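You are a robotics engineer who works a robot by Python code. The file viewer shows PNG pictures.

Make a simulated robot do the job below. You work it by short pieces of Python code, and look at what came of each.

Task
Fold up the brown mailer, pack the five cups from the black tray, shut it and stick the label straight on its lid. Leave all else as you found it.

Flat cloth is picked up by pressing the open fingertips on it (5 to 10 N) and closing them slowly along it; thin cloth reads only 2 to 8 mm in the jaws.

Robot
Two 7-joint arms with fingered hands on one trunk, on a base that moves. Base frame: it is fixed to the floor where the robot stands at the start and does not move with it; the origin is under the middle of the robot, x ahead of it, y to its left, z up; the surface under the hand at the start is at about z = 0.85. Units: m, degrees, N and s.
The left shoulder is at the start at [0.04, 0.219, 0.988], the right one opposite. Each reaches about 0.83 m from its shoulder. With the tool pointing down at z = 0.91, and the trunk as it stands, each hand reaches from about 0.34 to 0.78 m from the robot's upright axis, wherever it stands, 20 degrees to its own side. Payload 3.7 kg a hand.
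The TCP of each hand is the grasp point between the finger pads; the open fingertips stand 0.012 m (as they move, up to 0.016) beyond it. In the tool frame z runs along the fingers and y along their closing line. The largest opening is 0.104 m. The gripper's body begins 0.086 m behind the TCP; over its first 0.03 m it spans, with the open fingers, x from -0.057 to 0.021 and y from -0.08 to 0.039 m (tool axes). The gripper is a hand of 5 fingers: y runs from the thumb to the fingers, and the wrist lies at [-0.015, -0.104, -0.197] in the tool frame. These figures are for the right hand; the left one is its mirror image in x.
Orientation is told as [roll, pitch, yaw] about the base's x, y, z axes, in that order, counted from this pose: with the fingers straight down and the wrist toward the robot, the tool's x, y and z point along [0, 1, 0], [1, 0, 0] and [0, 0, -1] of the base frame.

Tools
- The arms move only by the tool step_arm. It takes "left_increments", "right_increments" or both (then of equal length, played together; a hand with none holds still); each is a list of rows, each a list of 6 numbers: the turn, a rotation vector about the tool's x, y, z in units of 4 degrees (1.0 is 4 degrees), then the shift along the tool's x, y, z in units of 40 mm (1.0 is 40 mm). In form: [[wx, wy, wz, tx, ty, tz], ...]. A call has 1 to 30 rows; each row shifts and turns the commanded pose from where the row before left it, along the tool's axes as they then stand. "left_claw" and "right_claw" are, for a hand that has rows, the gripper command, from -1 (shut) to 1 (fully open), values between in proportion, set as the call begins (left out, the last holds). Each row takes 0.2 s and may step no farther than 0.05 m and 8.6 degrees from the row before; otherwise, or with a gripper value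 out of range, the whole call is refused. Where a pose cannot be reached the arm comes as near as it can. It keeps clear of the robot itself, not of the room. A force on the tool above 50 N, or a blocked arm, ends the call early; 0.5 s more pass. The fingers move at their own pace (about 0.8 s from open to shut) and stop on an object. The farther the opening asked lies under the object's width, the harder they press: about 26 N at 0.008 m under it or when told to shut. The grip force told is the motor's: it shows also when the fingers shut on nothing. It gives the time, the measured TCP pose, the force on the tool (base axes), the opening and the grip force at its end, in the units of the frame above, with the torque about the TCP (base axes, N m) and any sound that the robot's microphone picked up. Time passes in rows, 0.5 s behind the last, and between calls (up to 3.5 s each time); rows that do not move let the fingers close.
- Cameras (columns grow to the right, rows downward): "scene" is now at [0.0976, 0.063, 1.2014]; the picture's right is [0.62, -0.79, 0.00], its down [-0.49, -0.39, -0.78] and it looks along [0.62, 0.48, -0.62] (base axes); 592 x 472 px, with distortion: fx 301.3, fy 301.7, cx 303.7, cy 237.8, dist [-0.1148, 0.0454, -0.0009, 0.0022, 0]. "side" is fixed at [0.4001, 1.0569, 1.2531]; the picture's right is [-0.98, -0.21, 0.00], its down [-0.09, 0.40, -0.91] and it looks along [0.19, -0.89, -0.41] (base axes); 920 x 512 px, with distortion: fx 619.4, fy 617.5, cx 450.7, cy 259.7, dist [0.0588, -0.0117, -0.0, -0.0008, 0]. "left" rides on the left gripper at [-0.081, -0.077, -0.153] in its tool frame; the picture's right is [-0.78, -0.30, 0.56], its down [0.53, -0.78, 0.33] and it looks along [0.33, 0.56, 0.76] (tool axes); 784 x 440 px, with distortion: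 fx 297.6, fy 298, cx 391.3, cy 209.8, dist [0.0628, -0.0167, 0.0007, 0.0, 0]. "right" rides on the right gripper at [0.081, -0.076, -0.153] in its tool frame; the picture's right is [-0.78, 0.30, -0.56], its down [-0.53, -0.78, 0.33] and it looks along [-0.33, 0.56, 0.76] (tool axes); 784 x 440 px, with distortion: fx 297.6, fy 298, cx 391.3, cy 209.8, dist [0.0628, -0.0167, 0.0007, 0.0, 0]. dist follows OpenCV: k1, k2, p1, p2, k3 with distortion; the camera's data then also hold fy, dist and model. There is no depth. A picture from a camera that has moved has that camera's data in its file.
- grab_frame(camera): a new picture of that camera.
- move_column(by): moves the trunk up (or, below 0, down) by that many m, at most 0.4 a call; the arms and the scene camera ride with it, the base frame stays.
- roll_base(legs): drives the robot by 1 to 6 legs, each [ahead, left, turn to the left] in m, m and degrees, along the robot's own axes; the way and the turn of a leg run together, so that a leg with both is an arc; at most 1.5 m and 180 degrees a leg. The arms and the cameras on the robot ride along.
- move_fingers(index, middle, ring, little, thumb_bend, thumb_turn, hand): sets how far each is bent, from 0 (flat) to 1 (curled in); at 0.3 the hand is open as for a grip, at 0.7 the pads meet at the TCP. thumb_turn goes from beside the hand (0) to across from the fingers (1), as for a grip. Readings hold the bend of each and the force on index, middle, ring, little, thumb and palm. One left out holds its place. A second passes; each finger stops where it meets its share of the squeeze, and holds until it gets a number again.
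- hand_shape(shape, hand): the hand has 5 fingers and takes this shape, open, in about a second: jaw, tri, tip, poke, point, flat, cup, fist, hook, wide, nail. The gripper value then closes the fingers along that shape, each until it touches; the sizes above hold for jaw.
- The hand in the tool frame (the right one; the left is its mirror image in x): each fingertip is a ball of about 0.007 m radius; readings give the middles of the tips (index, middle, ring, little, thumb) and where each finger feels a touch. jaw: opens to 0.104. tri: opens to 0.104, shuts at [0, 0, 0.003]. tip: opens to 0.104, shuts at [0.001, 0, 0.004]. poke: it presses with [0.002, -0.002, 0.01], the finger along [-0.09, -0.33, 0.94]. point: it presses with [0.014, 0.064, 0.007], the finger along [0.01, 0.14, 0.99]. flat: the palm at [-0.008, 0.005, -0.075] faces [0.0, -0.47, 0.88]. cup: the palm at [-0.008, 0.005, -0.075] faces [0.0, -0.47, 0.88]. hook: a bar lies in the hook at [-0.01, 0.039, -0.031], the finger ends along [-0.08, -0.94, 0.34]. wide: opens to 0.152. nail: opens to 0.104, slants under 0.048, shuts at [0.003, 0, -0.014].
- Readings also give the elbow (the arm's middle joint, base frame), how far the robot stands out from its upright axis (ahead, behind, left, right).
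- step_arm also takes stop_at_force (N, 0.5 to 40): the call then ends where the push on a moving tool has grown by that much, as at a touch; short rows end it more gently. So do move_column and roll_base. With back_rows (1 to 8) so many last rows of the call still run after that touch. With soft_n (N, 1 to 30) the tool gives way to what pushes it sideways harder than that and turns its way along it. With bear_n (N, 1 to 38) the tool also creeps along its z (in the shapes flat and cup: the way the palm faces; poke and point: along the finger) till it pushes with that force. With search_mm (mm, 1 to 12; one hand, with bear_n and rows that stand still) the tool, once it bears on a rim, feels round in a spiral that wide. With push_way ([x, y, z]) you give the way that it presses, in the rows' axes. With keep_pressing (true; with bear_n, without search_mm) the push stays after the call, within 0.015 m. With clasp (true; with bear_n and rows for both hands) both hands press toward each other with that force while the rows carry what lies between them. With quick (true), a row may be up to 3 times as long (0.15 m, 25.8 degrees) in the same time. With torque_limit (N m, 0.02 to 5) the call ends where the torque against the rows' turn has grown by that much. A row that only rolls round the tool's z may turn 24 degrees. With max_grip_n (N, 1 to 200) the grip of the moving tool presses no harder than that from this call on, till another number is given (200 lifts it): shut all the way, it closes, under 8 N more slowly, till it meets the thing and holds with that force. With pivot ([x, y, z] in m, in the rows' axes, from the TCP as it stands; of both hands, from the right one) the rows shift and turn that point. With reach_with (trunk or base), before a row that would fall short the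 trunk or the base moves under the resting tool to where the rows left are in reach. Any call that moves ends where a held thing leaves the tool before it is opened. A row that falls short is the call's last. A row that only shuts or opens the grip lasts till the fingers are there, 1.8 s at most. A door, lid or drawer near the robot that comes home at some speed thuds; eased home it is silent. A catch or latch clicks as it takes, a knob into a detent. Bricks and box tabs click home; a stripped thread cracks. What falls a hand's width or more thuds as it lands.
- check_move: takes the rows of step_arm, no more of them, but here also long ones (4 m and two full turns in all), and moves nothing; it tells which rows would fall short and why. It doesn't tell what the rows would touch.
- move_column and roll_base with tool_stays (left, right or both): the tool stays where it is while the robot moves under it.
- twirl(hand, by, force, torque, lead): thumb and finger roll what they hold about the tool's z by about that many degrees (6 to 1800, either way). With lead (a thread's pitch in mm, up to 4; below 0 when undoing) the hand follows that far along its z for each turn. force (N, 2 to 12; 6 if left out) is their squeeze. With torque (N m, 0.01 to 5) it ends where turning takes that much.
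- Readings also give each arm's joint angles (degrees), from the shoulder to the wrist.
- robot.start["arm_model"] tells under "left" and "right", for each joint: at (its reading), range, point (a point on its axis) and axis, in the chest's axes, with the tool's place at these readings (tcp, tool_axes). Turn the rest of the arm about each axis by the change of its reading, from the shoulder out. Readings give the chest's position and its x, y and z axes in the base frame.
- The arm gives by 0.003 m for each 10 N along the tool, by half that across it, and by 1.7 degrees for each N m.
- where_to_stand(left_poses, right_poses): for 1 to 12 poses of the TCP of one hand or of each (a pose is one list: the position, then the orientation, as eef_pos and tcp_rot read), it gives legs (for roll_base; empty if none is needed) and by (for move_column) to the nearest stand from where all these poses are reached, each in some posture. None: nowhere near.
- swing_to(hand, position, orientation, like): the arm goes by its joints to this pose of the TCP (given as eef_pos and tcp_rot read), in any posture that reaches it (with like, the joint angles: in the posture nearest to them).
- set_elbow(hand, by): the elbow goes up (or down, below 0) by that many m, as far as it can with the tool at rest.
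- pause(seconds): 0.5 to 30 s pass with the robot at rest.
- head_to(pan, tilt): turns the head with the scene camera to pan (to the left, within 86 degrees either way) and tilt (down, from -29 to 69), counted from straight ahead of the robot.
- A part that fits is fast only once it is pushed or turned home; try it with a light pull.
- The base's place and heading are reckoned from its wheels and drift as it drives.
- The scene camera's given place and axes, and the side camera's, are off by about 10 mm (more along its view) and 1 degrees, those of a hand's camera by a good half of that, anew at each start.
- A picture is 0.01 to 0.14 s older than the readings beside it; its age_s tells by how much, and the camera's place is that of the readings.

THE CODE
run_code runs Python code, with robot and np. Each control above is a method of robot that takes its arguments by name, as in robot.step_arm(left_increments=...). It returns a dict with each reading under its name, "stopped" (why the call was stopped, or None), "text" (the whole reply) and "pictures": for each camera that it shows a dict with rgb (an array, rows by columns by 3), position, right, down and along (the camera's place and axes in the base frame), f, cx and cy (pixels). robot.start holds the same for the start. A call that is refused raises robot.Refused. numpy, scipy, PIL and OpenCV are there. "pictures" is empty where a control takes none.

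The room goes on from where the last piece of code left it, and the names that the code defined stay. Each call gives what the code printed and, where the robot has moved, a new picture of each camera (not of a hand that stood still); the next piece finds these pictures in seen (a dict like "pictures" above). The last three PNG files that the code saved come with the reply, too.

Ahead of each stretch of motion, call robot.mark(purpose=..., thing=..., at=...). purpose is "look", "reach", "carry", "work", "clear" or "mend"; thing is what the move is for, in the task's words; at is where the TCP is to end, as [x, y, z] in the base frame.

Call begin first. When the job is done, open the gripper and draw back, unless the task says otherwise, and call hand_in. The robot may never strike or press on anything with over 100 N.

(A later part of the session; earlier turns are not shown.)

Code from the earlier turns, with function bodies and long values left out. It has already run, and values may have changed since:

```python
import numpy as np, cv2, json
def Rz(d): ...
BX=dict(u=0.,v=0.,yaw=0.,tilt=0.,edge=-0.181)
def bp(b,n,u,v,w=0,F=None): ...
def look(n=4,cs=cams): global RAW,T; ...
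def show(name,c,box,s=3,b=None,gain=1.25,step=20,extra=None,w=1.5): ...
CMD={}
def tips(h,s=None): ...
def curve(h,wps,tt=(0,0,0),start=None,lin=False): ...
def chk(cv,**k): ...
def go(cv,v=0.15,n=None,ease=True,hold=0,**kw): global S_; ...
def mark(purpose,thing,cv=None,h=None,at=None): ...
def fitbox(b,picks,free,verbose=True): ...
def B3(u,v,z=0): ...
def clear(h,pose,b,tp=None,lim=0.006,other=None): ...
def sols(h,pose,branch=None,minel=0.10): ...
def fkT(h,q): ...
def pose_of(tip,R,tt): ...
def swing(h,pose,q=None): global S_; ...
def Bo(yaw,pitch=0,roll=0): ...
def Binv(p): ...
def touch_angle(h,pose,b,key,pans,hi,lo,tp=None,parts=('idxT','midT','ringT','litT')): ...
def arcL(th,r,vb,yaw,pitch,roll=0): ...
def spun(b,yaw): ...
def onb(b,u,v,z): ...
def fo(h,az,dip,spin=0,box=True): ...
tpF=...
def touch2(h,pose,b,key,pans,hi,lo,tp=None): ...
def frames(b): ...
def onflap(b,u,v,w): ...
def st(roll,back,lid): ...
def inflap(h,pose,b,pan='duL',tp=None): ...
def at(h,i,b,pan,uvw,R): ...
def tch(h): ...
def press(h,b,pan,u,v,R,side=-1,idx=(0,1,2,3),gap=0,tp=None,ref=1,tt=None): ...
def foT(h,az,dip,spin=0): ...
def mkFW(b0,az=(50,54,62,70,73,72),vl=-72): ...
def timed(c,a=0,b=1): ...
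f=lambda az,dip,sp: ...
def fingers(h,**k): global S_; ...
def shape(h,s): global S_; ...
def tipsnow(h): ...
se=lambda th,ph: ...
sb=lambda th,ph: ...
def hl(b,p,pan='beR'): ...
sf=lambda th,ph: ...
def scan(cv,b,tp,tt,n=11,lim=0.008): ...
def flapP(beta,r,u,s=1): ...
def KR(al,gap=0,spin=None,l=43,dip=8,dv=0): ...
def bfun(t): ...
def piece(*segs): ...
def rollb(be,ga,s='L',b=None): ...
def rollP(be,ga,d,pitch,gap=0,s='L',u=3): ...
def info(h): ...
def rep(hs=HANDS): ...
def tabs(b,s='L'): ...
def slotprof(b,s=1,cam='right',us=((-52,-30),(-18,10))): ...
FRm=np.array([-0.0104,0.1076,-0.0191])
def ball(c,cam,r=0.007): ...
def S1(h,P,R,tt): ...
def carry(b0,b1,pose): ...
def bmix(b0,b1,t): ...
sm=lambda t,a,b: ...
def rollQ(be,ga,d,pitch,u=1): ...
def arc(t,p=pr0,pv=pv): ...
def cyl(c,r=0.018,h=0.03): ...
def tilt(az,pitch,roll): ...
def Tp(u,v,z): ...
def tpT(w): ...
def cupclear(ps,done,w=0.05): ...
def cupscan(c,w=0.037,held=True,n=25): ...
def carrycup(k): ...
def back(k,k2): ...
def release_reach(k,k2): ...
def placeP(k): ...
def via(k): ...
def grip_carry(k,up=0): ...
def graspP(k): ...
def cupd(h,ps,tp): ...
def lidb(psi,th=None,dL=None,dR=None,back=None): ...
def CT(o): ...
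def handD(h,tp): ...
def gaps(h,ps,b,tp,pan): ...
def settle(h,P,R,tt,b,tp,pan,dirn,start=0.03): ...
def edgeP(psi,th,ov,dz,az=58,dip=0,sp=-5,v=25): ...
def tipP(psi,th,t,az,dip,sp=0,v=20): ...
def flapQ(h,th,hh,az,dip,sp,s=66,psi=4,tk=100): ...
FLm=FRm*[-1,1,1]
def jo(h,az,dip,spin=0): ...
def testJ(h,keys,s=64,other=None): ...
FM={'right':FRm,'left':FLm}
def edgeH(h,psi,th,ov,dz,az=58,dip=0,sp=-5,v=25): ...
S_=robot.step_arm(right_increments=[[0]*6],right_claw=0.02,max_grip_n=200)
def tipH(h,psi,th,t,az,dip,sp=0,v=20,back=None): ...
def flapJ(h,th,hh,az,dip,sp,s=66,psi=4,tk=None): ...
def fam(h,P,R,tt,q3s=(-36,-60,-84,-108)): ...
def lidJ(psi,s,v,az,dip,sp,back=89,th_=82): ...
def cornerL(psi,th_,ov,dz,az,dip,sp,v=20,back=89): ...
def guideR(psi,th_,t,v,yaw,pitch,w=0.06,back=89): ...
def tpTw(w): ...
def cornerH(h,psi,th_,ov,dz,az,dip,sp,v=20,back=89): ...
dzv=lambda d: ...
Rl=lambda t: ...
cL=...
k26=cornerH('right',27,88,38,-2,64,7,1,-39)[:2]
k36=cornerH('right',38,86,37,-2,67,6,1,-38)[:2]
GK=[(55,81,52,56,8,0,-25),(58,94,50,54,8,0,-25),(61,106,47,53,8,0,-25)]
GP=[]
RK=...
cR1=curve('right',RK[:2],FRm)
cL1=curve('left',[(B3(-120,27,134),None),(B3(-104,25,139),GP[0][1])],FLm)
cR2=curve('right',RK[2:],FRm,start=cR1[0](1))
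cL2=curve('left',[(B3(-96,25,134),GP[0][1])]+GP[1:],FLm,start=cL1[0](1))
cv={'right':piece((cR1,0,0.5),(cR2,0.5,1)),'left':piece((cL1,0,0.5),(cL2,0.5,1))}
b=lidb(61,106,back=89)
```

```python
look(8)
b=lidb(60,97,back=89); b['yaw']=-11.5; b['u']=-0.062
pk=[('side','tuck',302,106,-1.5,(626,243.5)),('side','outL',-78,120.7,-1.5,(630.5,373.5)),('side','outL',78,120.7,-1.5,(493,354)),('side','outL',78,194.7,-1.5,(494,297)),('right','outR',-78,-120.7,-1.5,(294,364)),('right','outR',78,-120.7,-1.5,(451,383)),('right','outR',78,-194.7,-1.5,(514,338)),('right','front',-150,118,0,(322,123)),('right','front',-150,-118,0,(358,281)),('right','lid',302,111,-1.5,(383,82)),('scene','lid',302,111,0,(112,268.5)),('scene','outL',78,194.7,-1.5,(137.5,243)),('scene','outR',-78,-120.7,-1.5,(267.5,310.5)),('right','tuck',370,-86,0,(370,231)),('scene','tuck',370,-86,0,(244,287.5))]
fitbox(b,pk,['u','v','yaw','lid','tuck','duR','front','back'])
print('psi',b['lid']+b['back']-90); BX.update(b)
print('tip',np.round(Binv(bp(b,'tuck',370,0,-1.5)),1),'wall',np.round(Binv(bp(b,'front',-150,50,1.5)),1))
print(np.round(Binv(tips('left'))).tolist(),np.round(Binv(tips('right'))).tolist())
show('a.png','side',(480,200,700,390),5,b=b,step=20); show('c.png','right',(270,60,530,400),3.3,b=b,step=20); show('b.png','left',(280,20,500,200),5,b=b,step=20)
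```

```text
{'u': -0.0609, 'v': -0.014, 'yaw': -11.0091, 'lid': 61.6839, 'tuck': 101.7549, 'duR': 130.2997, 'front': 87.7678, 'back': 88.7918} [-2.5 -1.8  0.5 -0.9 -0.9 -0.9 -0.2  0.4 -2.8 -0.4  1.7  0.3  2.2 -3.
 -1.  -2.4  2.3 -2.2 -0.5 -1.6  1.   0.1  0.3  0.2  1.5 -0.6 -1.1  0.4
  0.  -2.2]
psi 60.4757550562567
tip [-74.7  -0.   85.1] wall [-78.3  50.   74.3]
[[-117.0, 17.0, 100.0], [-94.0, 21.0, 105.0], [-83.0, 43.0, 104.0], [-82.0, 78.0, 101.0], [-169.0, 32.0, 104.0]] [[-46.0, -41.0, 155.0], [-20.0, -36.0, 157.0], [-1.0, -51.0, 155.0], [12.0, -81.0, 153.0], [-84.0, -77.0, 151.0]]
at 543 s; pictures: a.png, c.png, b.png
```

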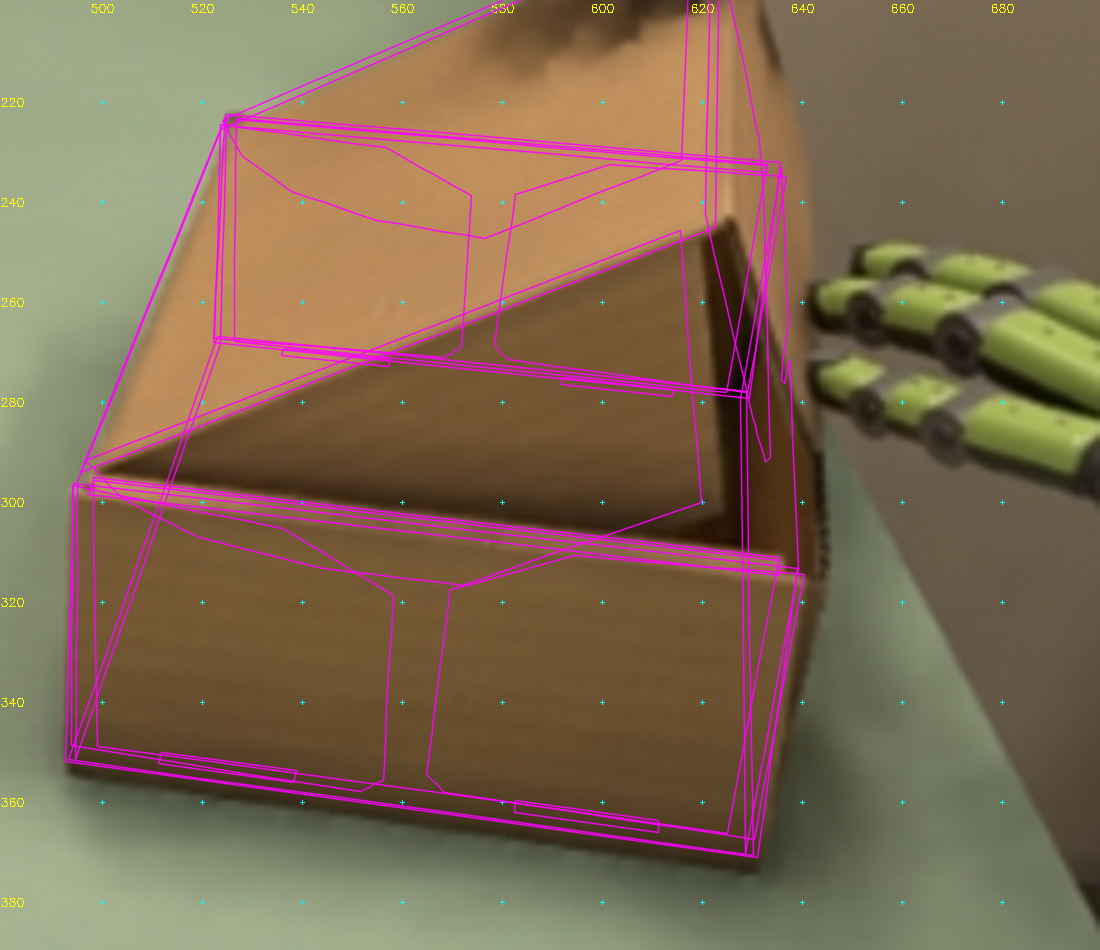

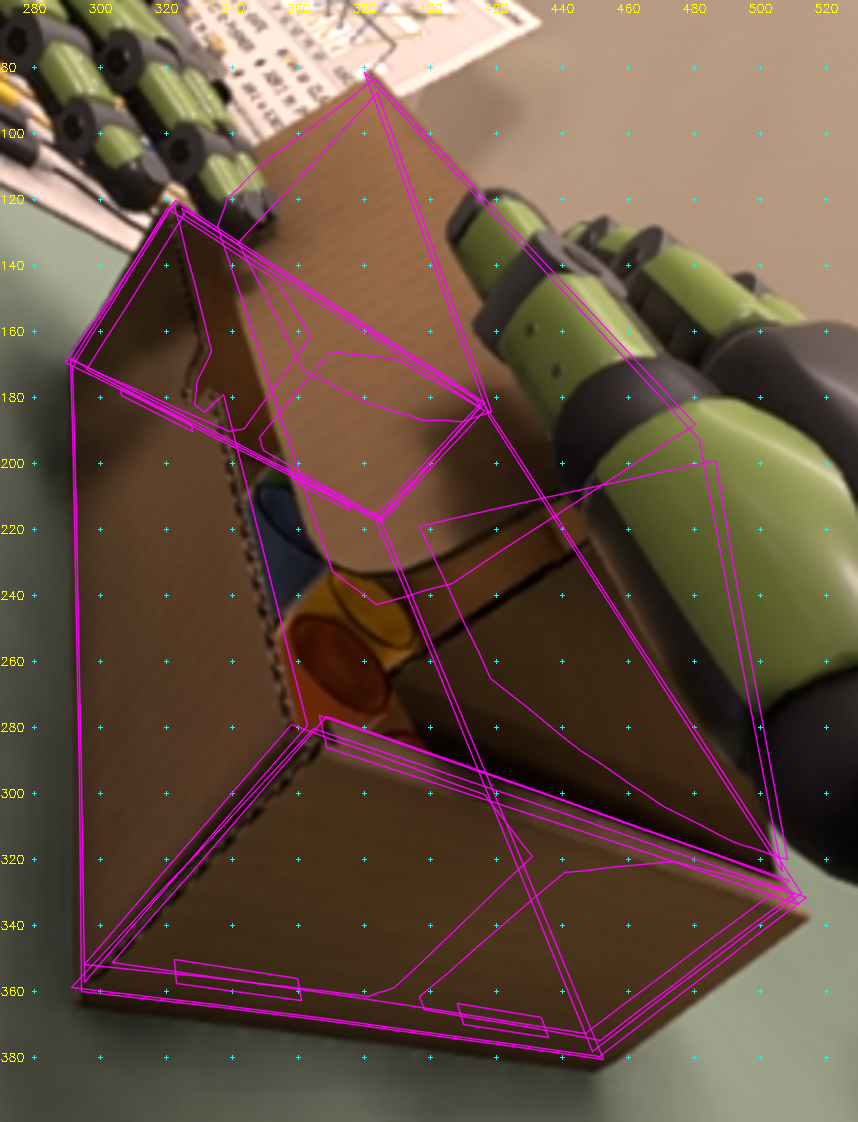

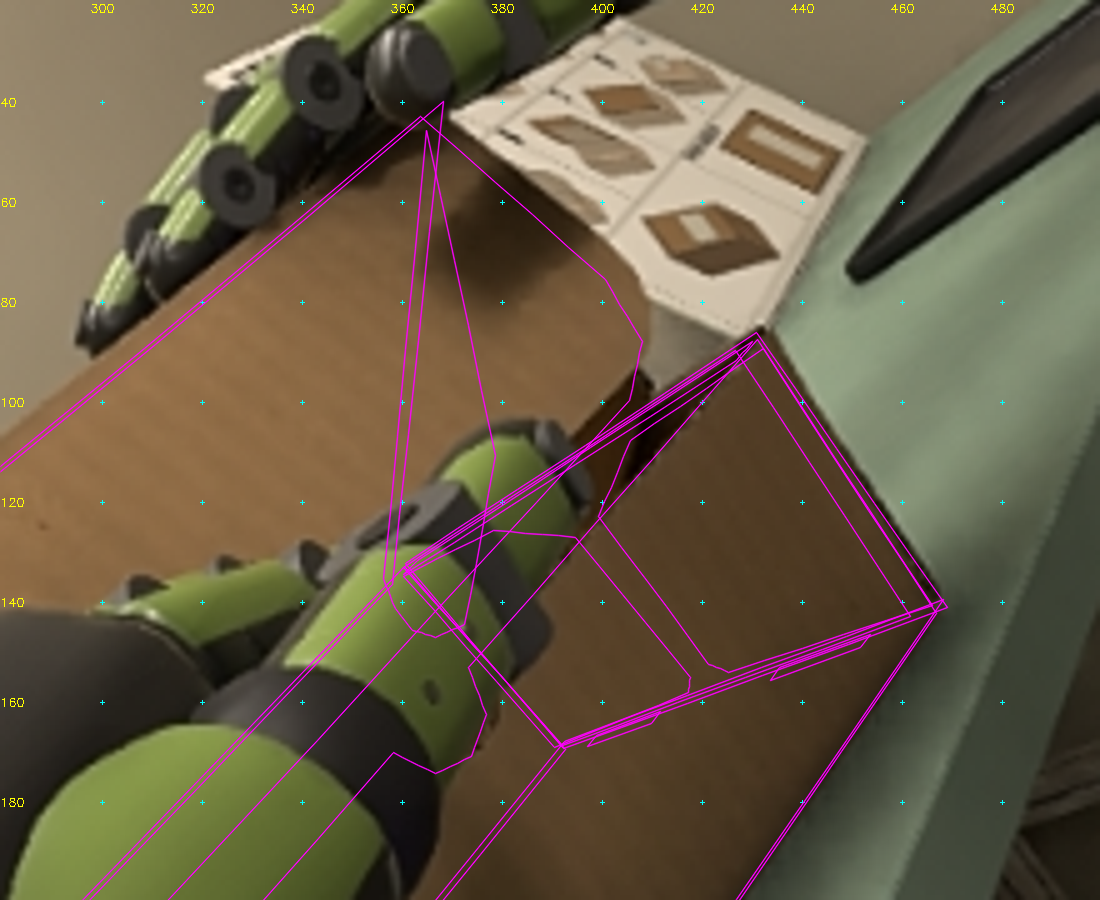

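```python
BX['duR']=97; BX['front']=86.5
RK=[cornerH('right',63.5,107,28,-1,73,6,0,-36)[:2]]
LK=[tipH('left',63,108,48,47,8,0,-14,back=89)[:2]]
print(np.round(Binv(RK[0][0]),1),np.round(Binv(CMD['right'][0]+CMD['right'][1]@FRm),1),np.round(Binv(LK[0][0]),1),np.round(Binv(CMD['left'][0]+CMD['left'][1]@FLm),1))
P,R=LK[0]; print(gaps('left',(P-R@FLm,R),lidb(63,108,back=89),tpF['left'],'tuck')[1],clear('left',(P-R@FLm,R),lidb(63,108,back=89),tpF['left'],lim=0.015),S1('left',P,R,FLm))
cv={'right':curve('right',RK,FRm),'left':curve('left',LK,FLm)}
mark('work','tuck flap of the brown mailer',cv,'left')
go(cv,n=5,hold=1); info('left'); info('right')
look(6); b=lidb(63.5,107,back=89); show('a.png','side',(480,200,700,390),5,b=None,step=20); show('c.png','right',(270,60,530,400),3.3,b=b,step=20); show('b.png','left',(280,20,500,200),5,b=b,step=20)
```

```text
[-28.5 -36.  152.9] [-22.1 -33.2 155.8] [-80.8  14.   98.9] [-91.   22.9 107.3]
{'ring': (np.float64(-0.0), [350, 38]), 'lit': (np.float64(1.9), [350, 72])} {'midT/tuck': 10, 'ring/tuck': 12, 'ringT/tuck': 0, 'lit/tuck': 13, 'litT/tuck': 2} [(18, [88, 65, -126, 126, -68, -11, 137])]
t 545.3 stopped: None {}
  left tcp [-192.    76.7   25.4] err [-2.6 -1.8 -0.3] 0.3deg F [-0.9 -0.2  0. ] ff [0.0, 0.1, 0.8, 0.0, 0.0, 0.0] open 0.0 q [42, 68, -72, 127, 59, -10, 1] elb z 0.21
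  right tcp [-143.5 -107.8   79.4] err [-1.7  0.5  2.5] 0.6deg F [-0.3 -0.6  1.9] ff [1.4, 0.1, 0.1, 0.1, 0.0, 0.0] open 0.0002 q [59, 64, -78, 121, 96, -13, -26] elb z 0.23
[[-0.0114, 0.0932, -0.0207], [0.0093, 0.106, -0.0193], [0.033, 0.0961, -0.0221], [0.0552, 0.0759, -0.0369], [-0.0412, 0.0572, -0.0473]] [0.01, 0.0, 0.0, 0.0, 0.32, 0.0] grip 0.1
[[-108.0, 6.0, 92.0], [-85.0, 12.0, 98.0], [-74.0, 35.0, 95.0], [-75.0, 68.0, 97.0], [-160.0, 19.0, 96.0]] [None, None, [0.0375, 0.102, -0.0214], None, None] {}
[[0.0125, 0.095, -0.0241], [-0.0112, 0.106, -0.0204], [-0.0335, 0.0977, -0.0242], [-0.0539, 0.0747, -0.0367], [0.0399, 0.0561, -0.0473]] [0.0, 0.01, 0.0, 0.01, 0.7, 0.0] grip 0.2
[[-56.0, -42.0, 153.0], [-30.0, -38.0, 156.0], [-11.0, -53.0, 154.0], [1.0, -84.0, 151.0], [-95.0, -78.0, 150.0]] [[0.0122, 0.0784, -0.0271], None, None, None, None] {}
at 545 s; pictures: scene, right, left, side, a.png, c.png, b.png
```

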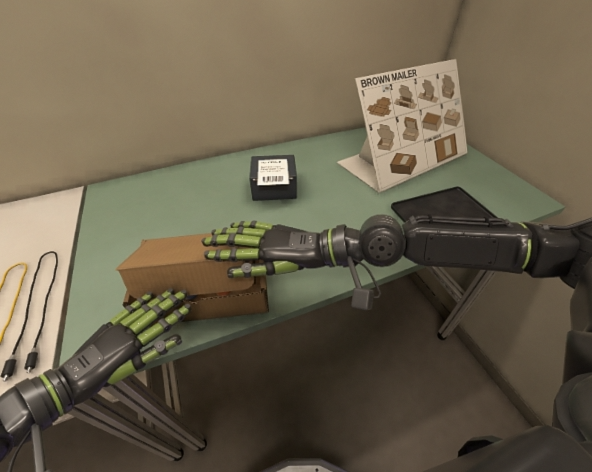

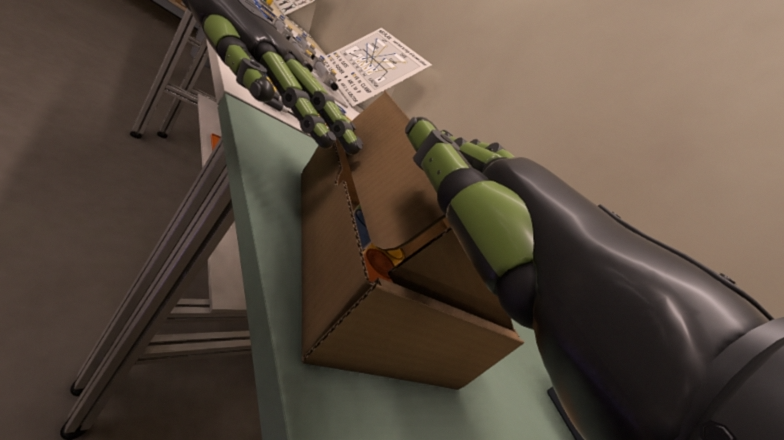

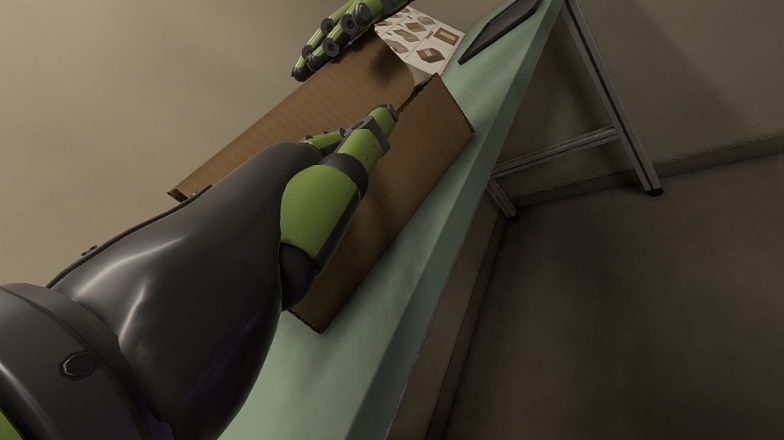

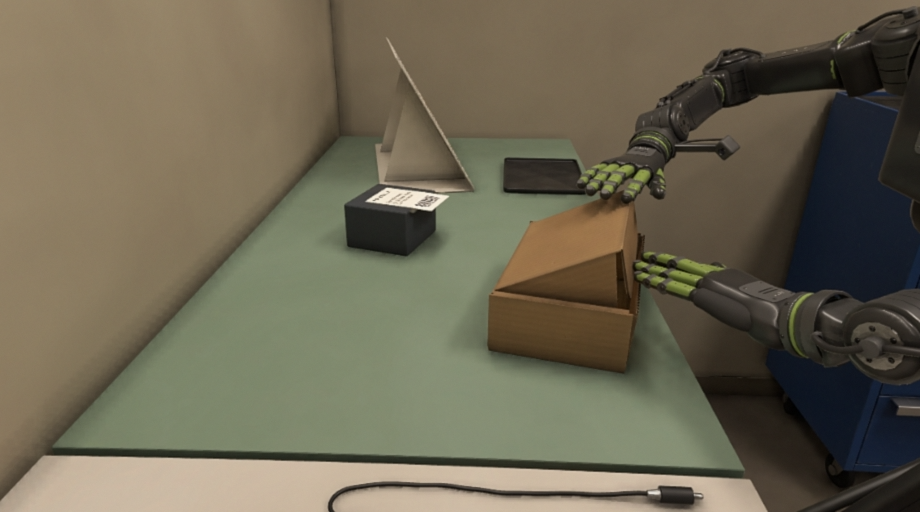

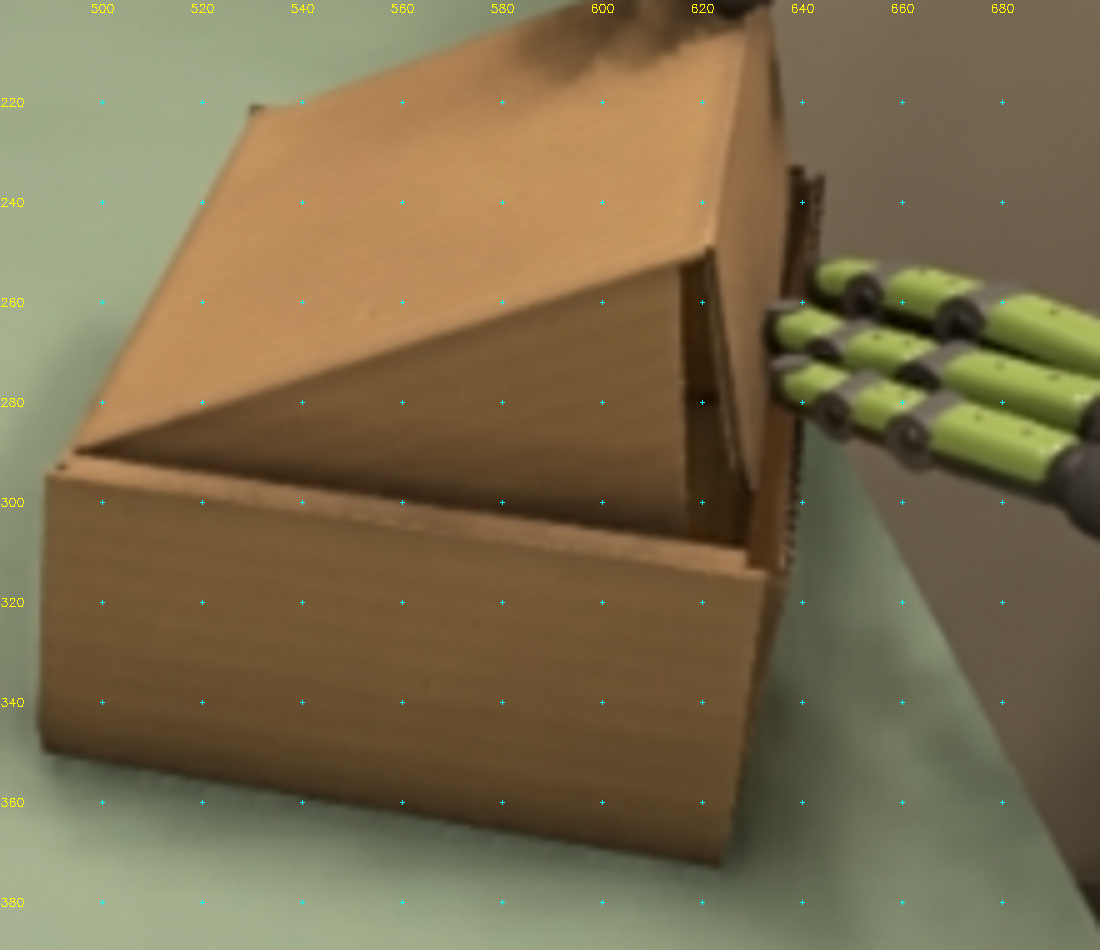

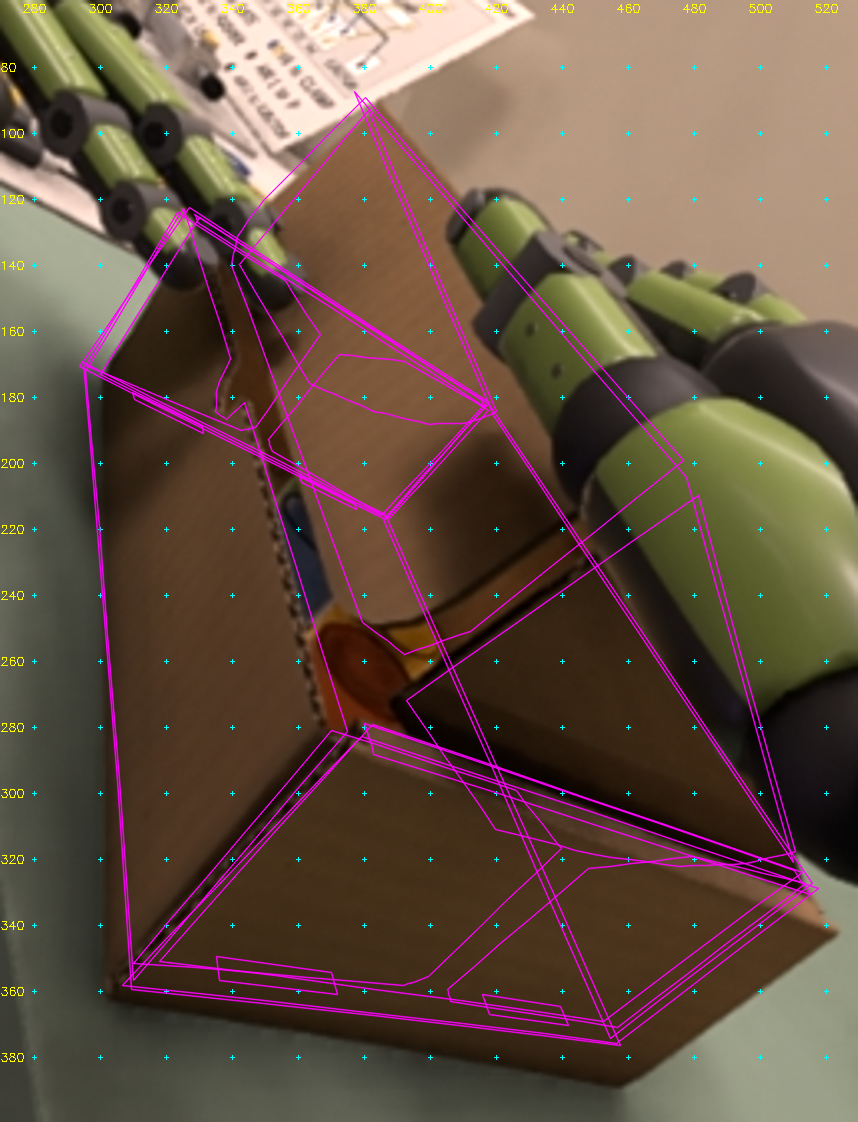

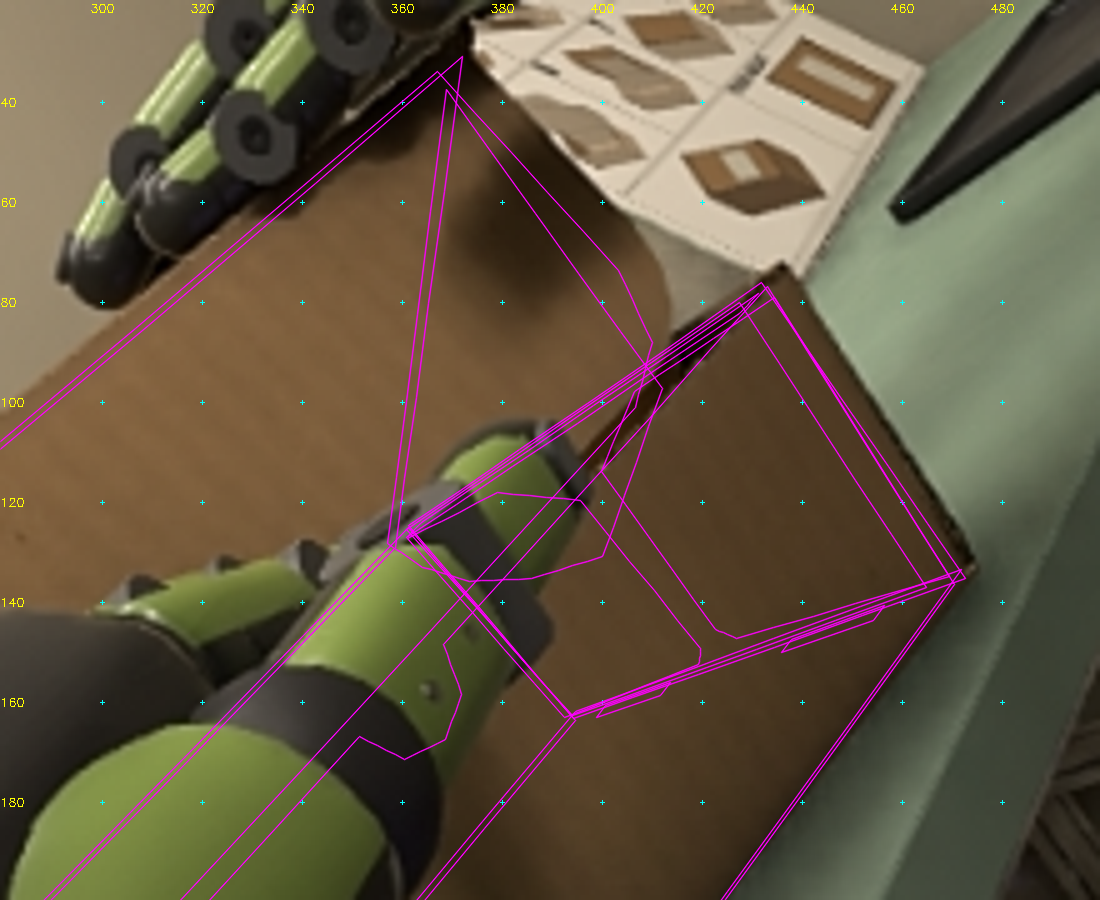

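```python
b=lidb(63,104,back=89); b['yaw']=-13.5
pk=[('side','tuck',302,106,-1.5,(621.5,249)),('side','outL',-78,120.7,-1.5,(624,372)),('side','outL',78,120.7,-1.5,(487.5,348.5)),('side','outL',78,194.7,-1.5,(489,293)),('side','outR',78,-194.7,-1.5,(530,220.5)),('side','front',-150,118,0,(636.5,314)),('side','front',-150,-118,0,(643,235)),('side','tuck',368,92,0,(629.5,298)),('right','outR',-78,-120.7,-1.5,(302,362.5)),('right','outR',78,-120.7,-1.5,(459,389)),('right','outR',78,-194.7,-1.5,(524,342.5)),('right','front',-150,-118,0,(367,280)),('right','lid',302,111,-1.5,(386,91)),('left','outR',-78,-120.7,-1.5,(474.5,133)),('left','front',-150,-118,0,(438,74))]
fitbox(b,pk,['u','v','yaw','lid','tuck','front','back'])
print('psi',b['lid']+b['back']-90); BX.update(b)
print('tip',np.round(Binv(bp(b,'tuck',370,0,-1.5)),1),'wall',np.round(Binv(bp(b,'front',-150,50,1.5)),1))
print(np.round(Binv(tips('left'))).tolist(),np.round(Binv(tips('right'))).tolist())
RK=[cornerH('right',*k)[:2] for k in [(69,102,29,-2,74,6.5,0,-36),(78,95,29,-2,74,8,0,-36),(86,91,29,-2,74,9,0,-36),(91,89,29,-5,74,10,0,-36)]]
print([np.round(Binv(k[0])).tolist() for k in RK],np.round(Binv(CMD['right'][0]+CMD['right'][1]@FRm),1),np.round(Binv(CMD['left'][0]+CMD['left'][1]@FLm),1))
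cR=curve('right',RK,FRm); pl=CMD['left'][0]+CMD['left'][1]@FLm
cL=curve('left',[(pl+Rz(BX['yaw'])@[-0.022,0.016,0.004],None),(pl+Rz(BX['yaw'])@[-0.035,0.060,0.020],fo('left',-52,8,0))],FLm)
cv={'right':cR,'left':timed(cL,0.13,0.95)}
scan(cv,lambda t:lidb(63+27*t,104-15*t),tpF,FM,n=9,lim=0.008); chk(cv,n=12)
```

```text
{'u': -0.0598, 'v': -0.0188, 'yaw': -13.6719, 'lid': 64.6579, 'tuck': 101.1276, 'front': 85.4633, 'back': 89.349} [-0.7 -0.9 -0.3 -0.9 -0.3  0.  -0.4  0.3 -1.8 -0.5 -0.3 -1.2 -1.3 -1.5
 -0.   0.  -0.4  1.2  0.6 -0.7 -0.3 -2.1 -0.9 -0.6 -2.7 -0.   2.5 -1.1
 -0.3 -0.2]
psi 64.00687013695926
tip [-76.5   0.   75.8] wall [-81.3  50.   74.2]
[[-110.0, 6.0, 92.0], [-87.0, 12.0, 98.0], [-78.0, 36.0, 95.0], [-80.0, 69.0, 97.0], [-163.0, 16.0, 96.0]] [[-56.0, -40.0, 153.0], [-30.0, -35.0, 156.0], [-11.0, -49.0, 154.0], [3.0, -80.0, 151.0], [-94.0, -78.0, 150.0]]
[[-33.0, -36.0, 138.0], [-40.0, -36.0, 115.0], [-43.0, -36.0, 95.0], [-43.0, -36.0, 79.0]] [-29.  -32.8 152.9] [-83.5  14.7  98.9]
0.00 r [-29, -33, 153] {'idx/lid': 6, 'idxT/lid': -2, 'idx/tuck': 6, 'idxT/tuck': -2} 23 l [-84, 15, 99] {'ringT/tuck': 0, 'litT/tuck': 3} 18
0.12 r [-32, -35, 144] {'idx/lid': 5, 'idxT/lid': -3, 'idx/tuck': 5, 'idxT/tuck': -3} 22 l [-84, 15, 99] {'midT/tuck': 8, 'ringT/tuck': -1, 'litT/tuck': 2} 18
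0.25 r [-34, -36, 135] {'idx/lid': 4, 'idxT/lid': -3, 'idx/tuck': 4, 'idxT/tuck': -3} 22 l [-88, 17, 99] {'ringT/tuck': 3, 'litT/tuck': 6} 17
0.38 r [-37, -36, 126] {'idx/lid': 4, 'idxT/lid': -4, 'midT/lid': 7, 'idx/tuck': 4, 'idxT/tuck': -3} 22 l [-99, 23, 101] {} 16
0.50 r [-40, -36, 117] {'idx/lid': 3, 'idxT/lid': -5, 'midT/lid': 4, 'ringT/lid': 6, 'idx/tuck': 3, 'idxT/tuck': -4} 22 l [-107, 35, 104] {} 16
0.62 r [-42, -36, 107] {'idx/lid': 3, 'idxT/lid': -5, 'midT/lid': 2, 'ringT/lid': 3, 'litT/lid': 6, 'idx/tuck': 3, 'idxT/tuck': -4} 22 l [-112, 49, 109] {} 19
0.75 r [-43, -36, 98] {'idx/lid': 2, 'idxT/lid': -6, 'mid/lid': 8, 'midT/lid': 0, 'ring/lid': 8, 'ringT/lid': 0, 'litT/lid': 2, 'idx/tuck': 2, 'idxT/tuck': -5} 23 l [-116, 63, 114] {} 21
0.88 r [-43, -36, 88] {'idx/lid': 2, 'idxT/lid': -7, 'mid/lid': 6, 'midT/lid': -2, 'ring/lid': 5, 'ringT/lid': -3, 'lit/lid': 8, 'litT/lid': -2, 'idx/tuck': 2, 'idxT/tuck': -5} 24 l [-118, 73, 118] {} 23
1.00 r [-43, -36, 79] {'idx/front': 6, 'idxT/front': 5, 'idx/lid': 2, 'idxT/lid': -8, 'mid/lid': 4, 'midT/lid': -5, 'ring/lid': 2, 'ringT/lid': -7, 'lit/lid': 4, 'litT/lid': -6, 'idx/tuck': 2, 'idxT/tuck': -5, 'idx/feR': 8, 'idx/outR': 8, 'mid/outR': 7, 'ring/outR': 7, 'lit/outR': 8, 'mid/topR': 7, 'ring/topR': 7, 'lit/topR': 8, 'ring/inR': 8} 24 l [-119, 75, 119] {} 24
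rows 12 every row is in reach
left fingertips at the last pose, as now bent (base frame): [[0.268, 0.397, 0.96], [0.292, 0.399, 0.965], [0.306, 0.419, 0.961], [0.311, 0.452, 0.964], [0.218, 0.418, 0.964]]
right fingertips at the last pose, as now bent (base frame): [[0.333, 0.278, 0.925], [0.36, 0.28, 0.929], [0.377, 0.264, 0.928], [0.387, 0.232, 0.928], [0.292, 0.246, 0.927]]
at 545 s; pictures: scene, side
```

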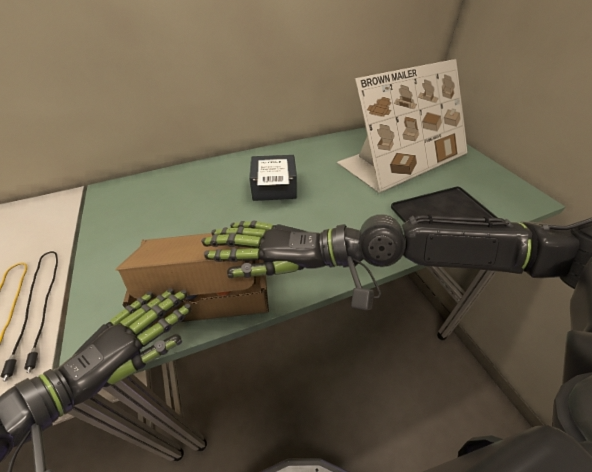

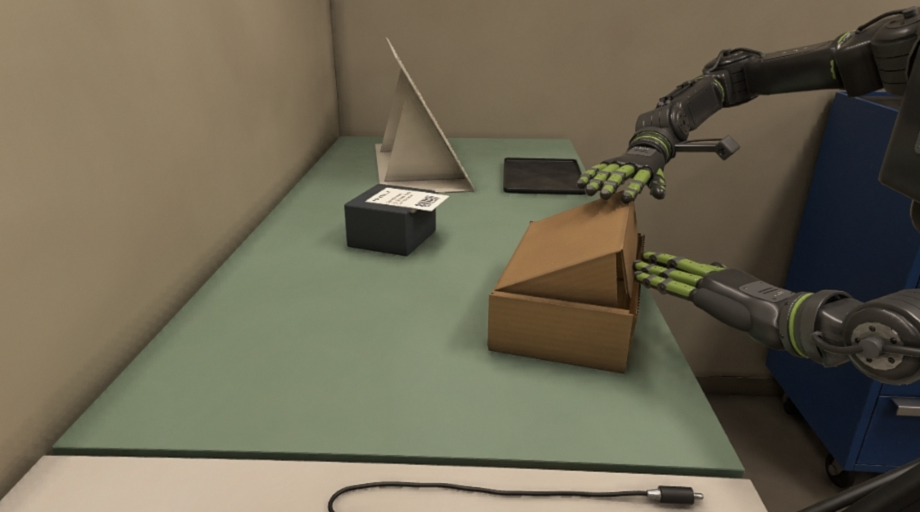

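```python
cv={'right':cR,'left':timed(cL,0.17,1)}
mark('work','lid of the brown mailer',cv,'right')
go(cv,n=12,hold=2); info('right')
look(6); b=lidb(90,89,back=89); show('a.png','side',(470,200,690,390),5,b=None,step=20); show('c.png','right',(200,60,640,440),2.6,b=b,step=20); show('b.png','scene',(100,200,300,350),5,b=None,step=20)
```

```text
t 550.0 stopped: None {}
  left tcp [-203.2  151.1   45.8] err [-3.  -0.3  0.1] 0.6deg F [-0.2  0.2 -0.7] ff [0.1, 0.1, 0.0, 0.0, 0.0, 0.1] open 0.0 q [113, 74, -148, 121, 17, 20, 51] elb z 0.32
  right tcp [-159.6 -109.2   17.2] err [1.3 1.8 9. ] 1.7deg F [-0.9  0.3 10.9] ff [2.2, 4.1, 1.8, 4.0, 0.0, 0.1] open 0.0957 q [52, 63, -80, 120, 70, -9, -8] elb z 0.20
[[0.0118, 0.0953, -0.0235], [-0.01, 0.1061, -0.0202], [-0.0335, 0.0977, -0.0242], [-0.0546, 0.076, -0.0361], [0.0399, 0.0561, -0.0473]] [0.01, 0.0, 0.0, 0.0, 0.7, 0.0] grip 0.1
[[-69.0, -42.0, 87.0], [-45.0, -37.0, 90.0], [-25.0, -53.0, 89.0], [-11.0, -82.0, 88.0], [-108.0, -78.0, 87.0]] [[0.0084, 0.0935, -0.0189], [-0.01, 0.1022, -0.0157], [-0.0322, 0.0949, -0.019], [-0.0527, 0.0601, -0.0404], None] {}
at 550 s; pictures: scene, right, left, side, a.png, c.png, b.png
```

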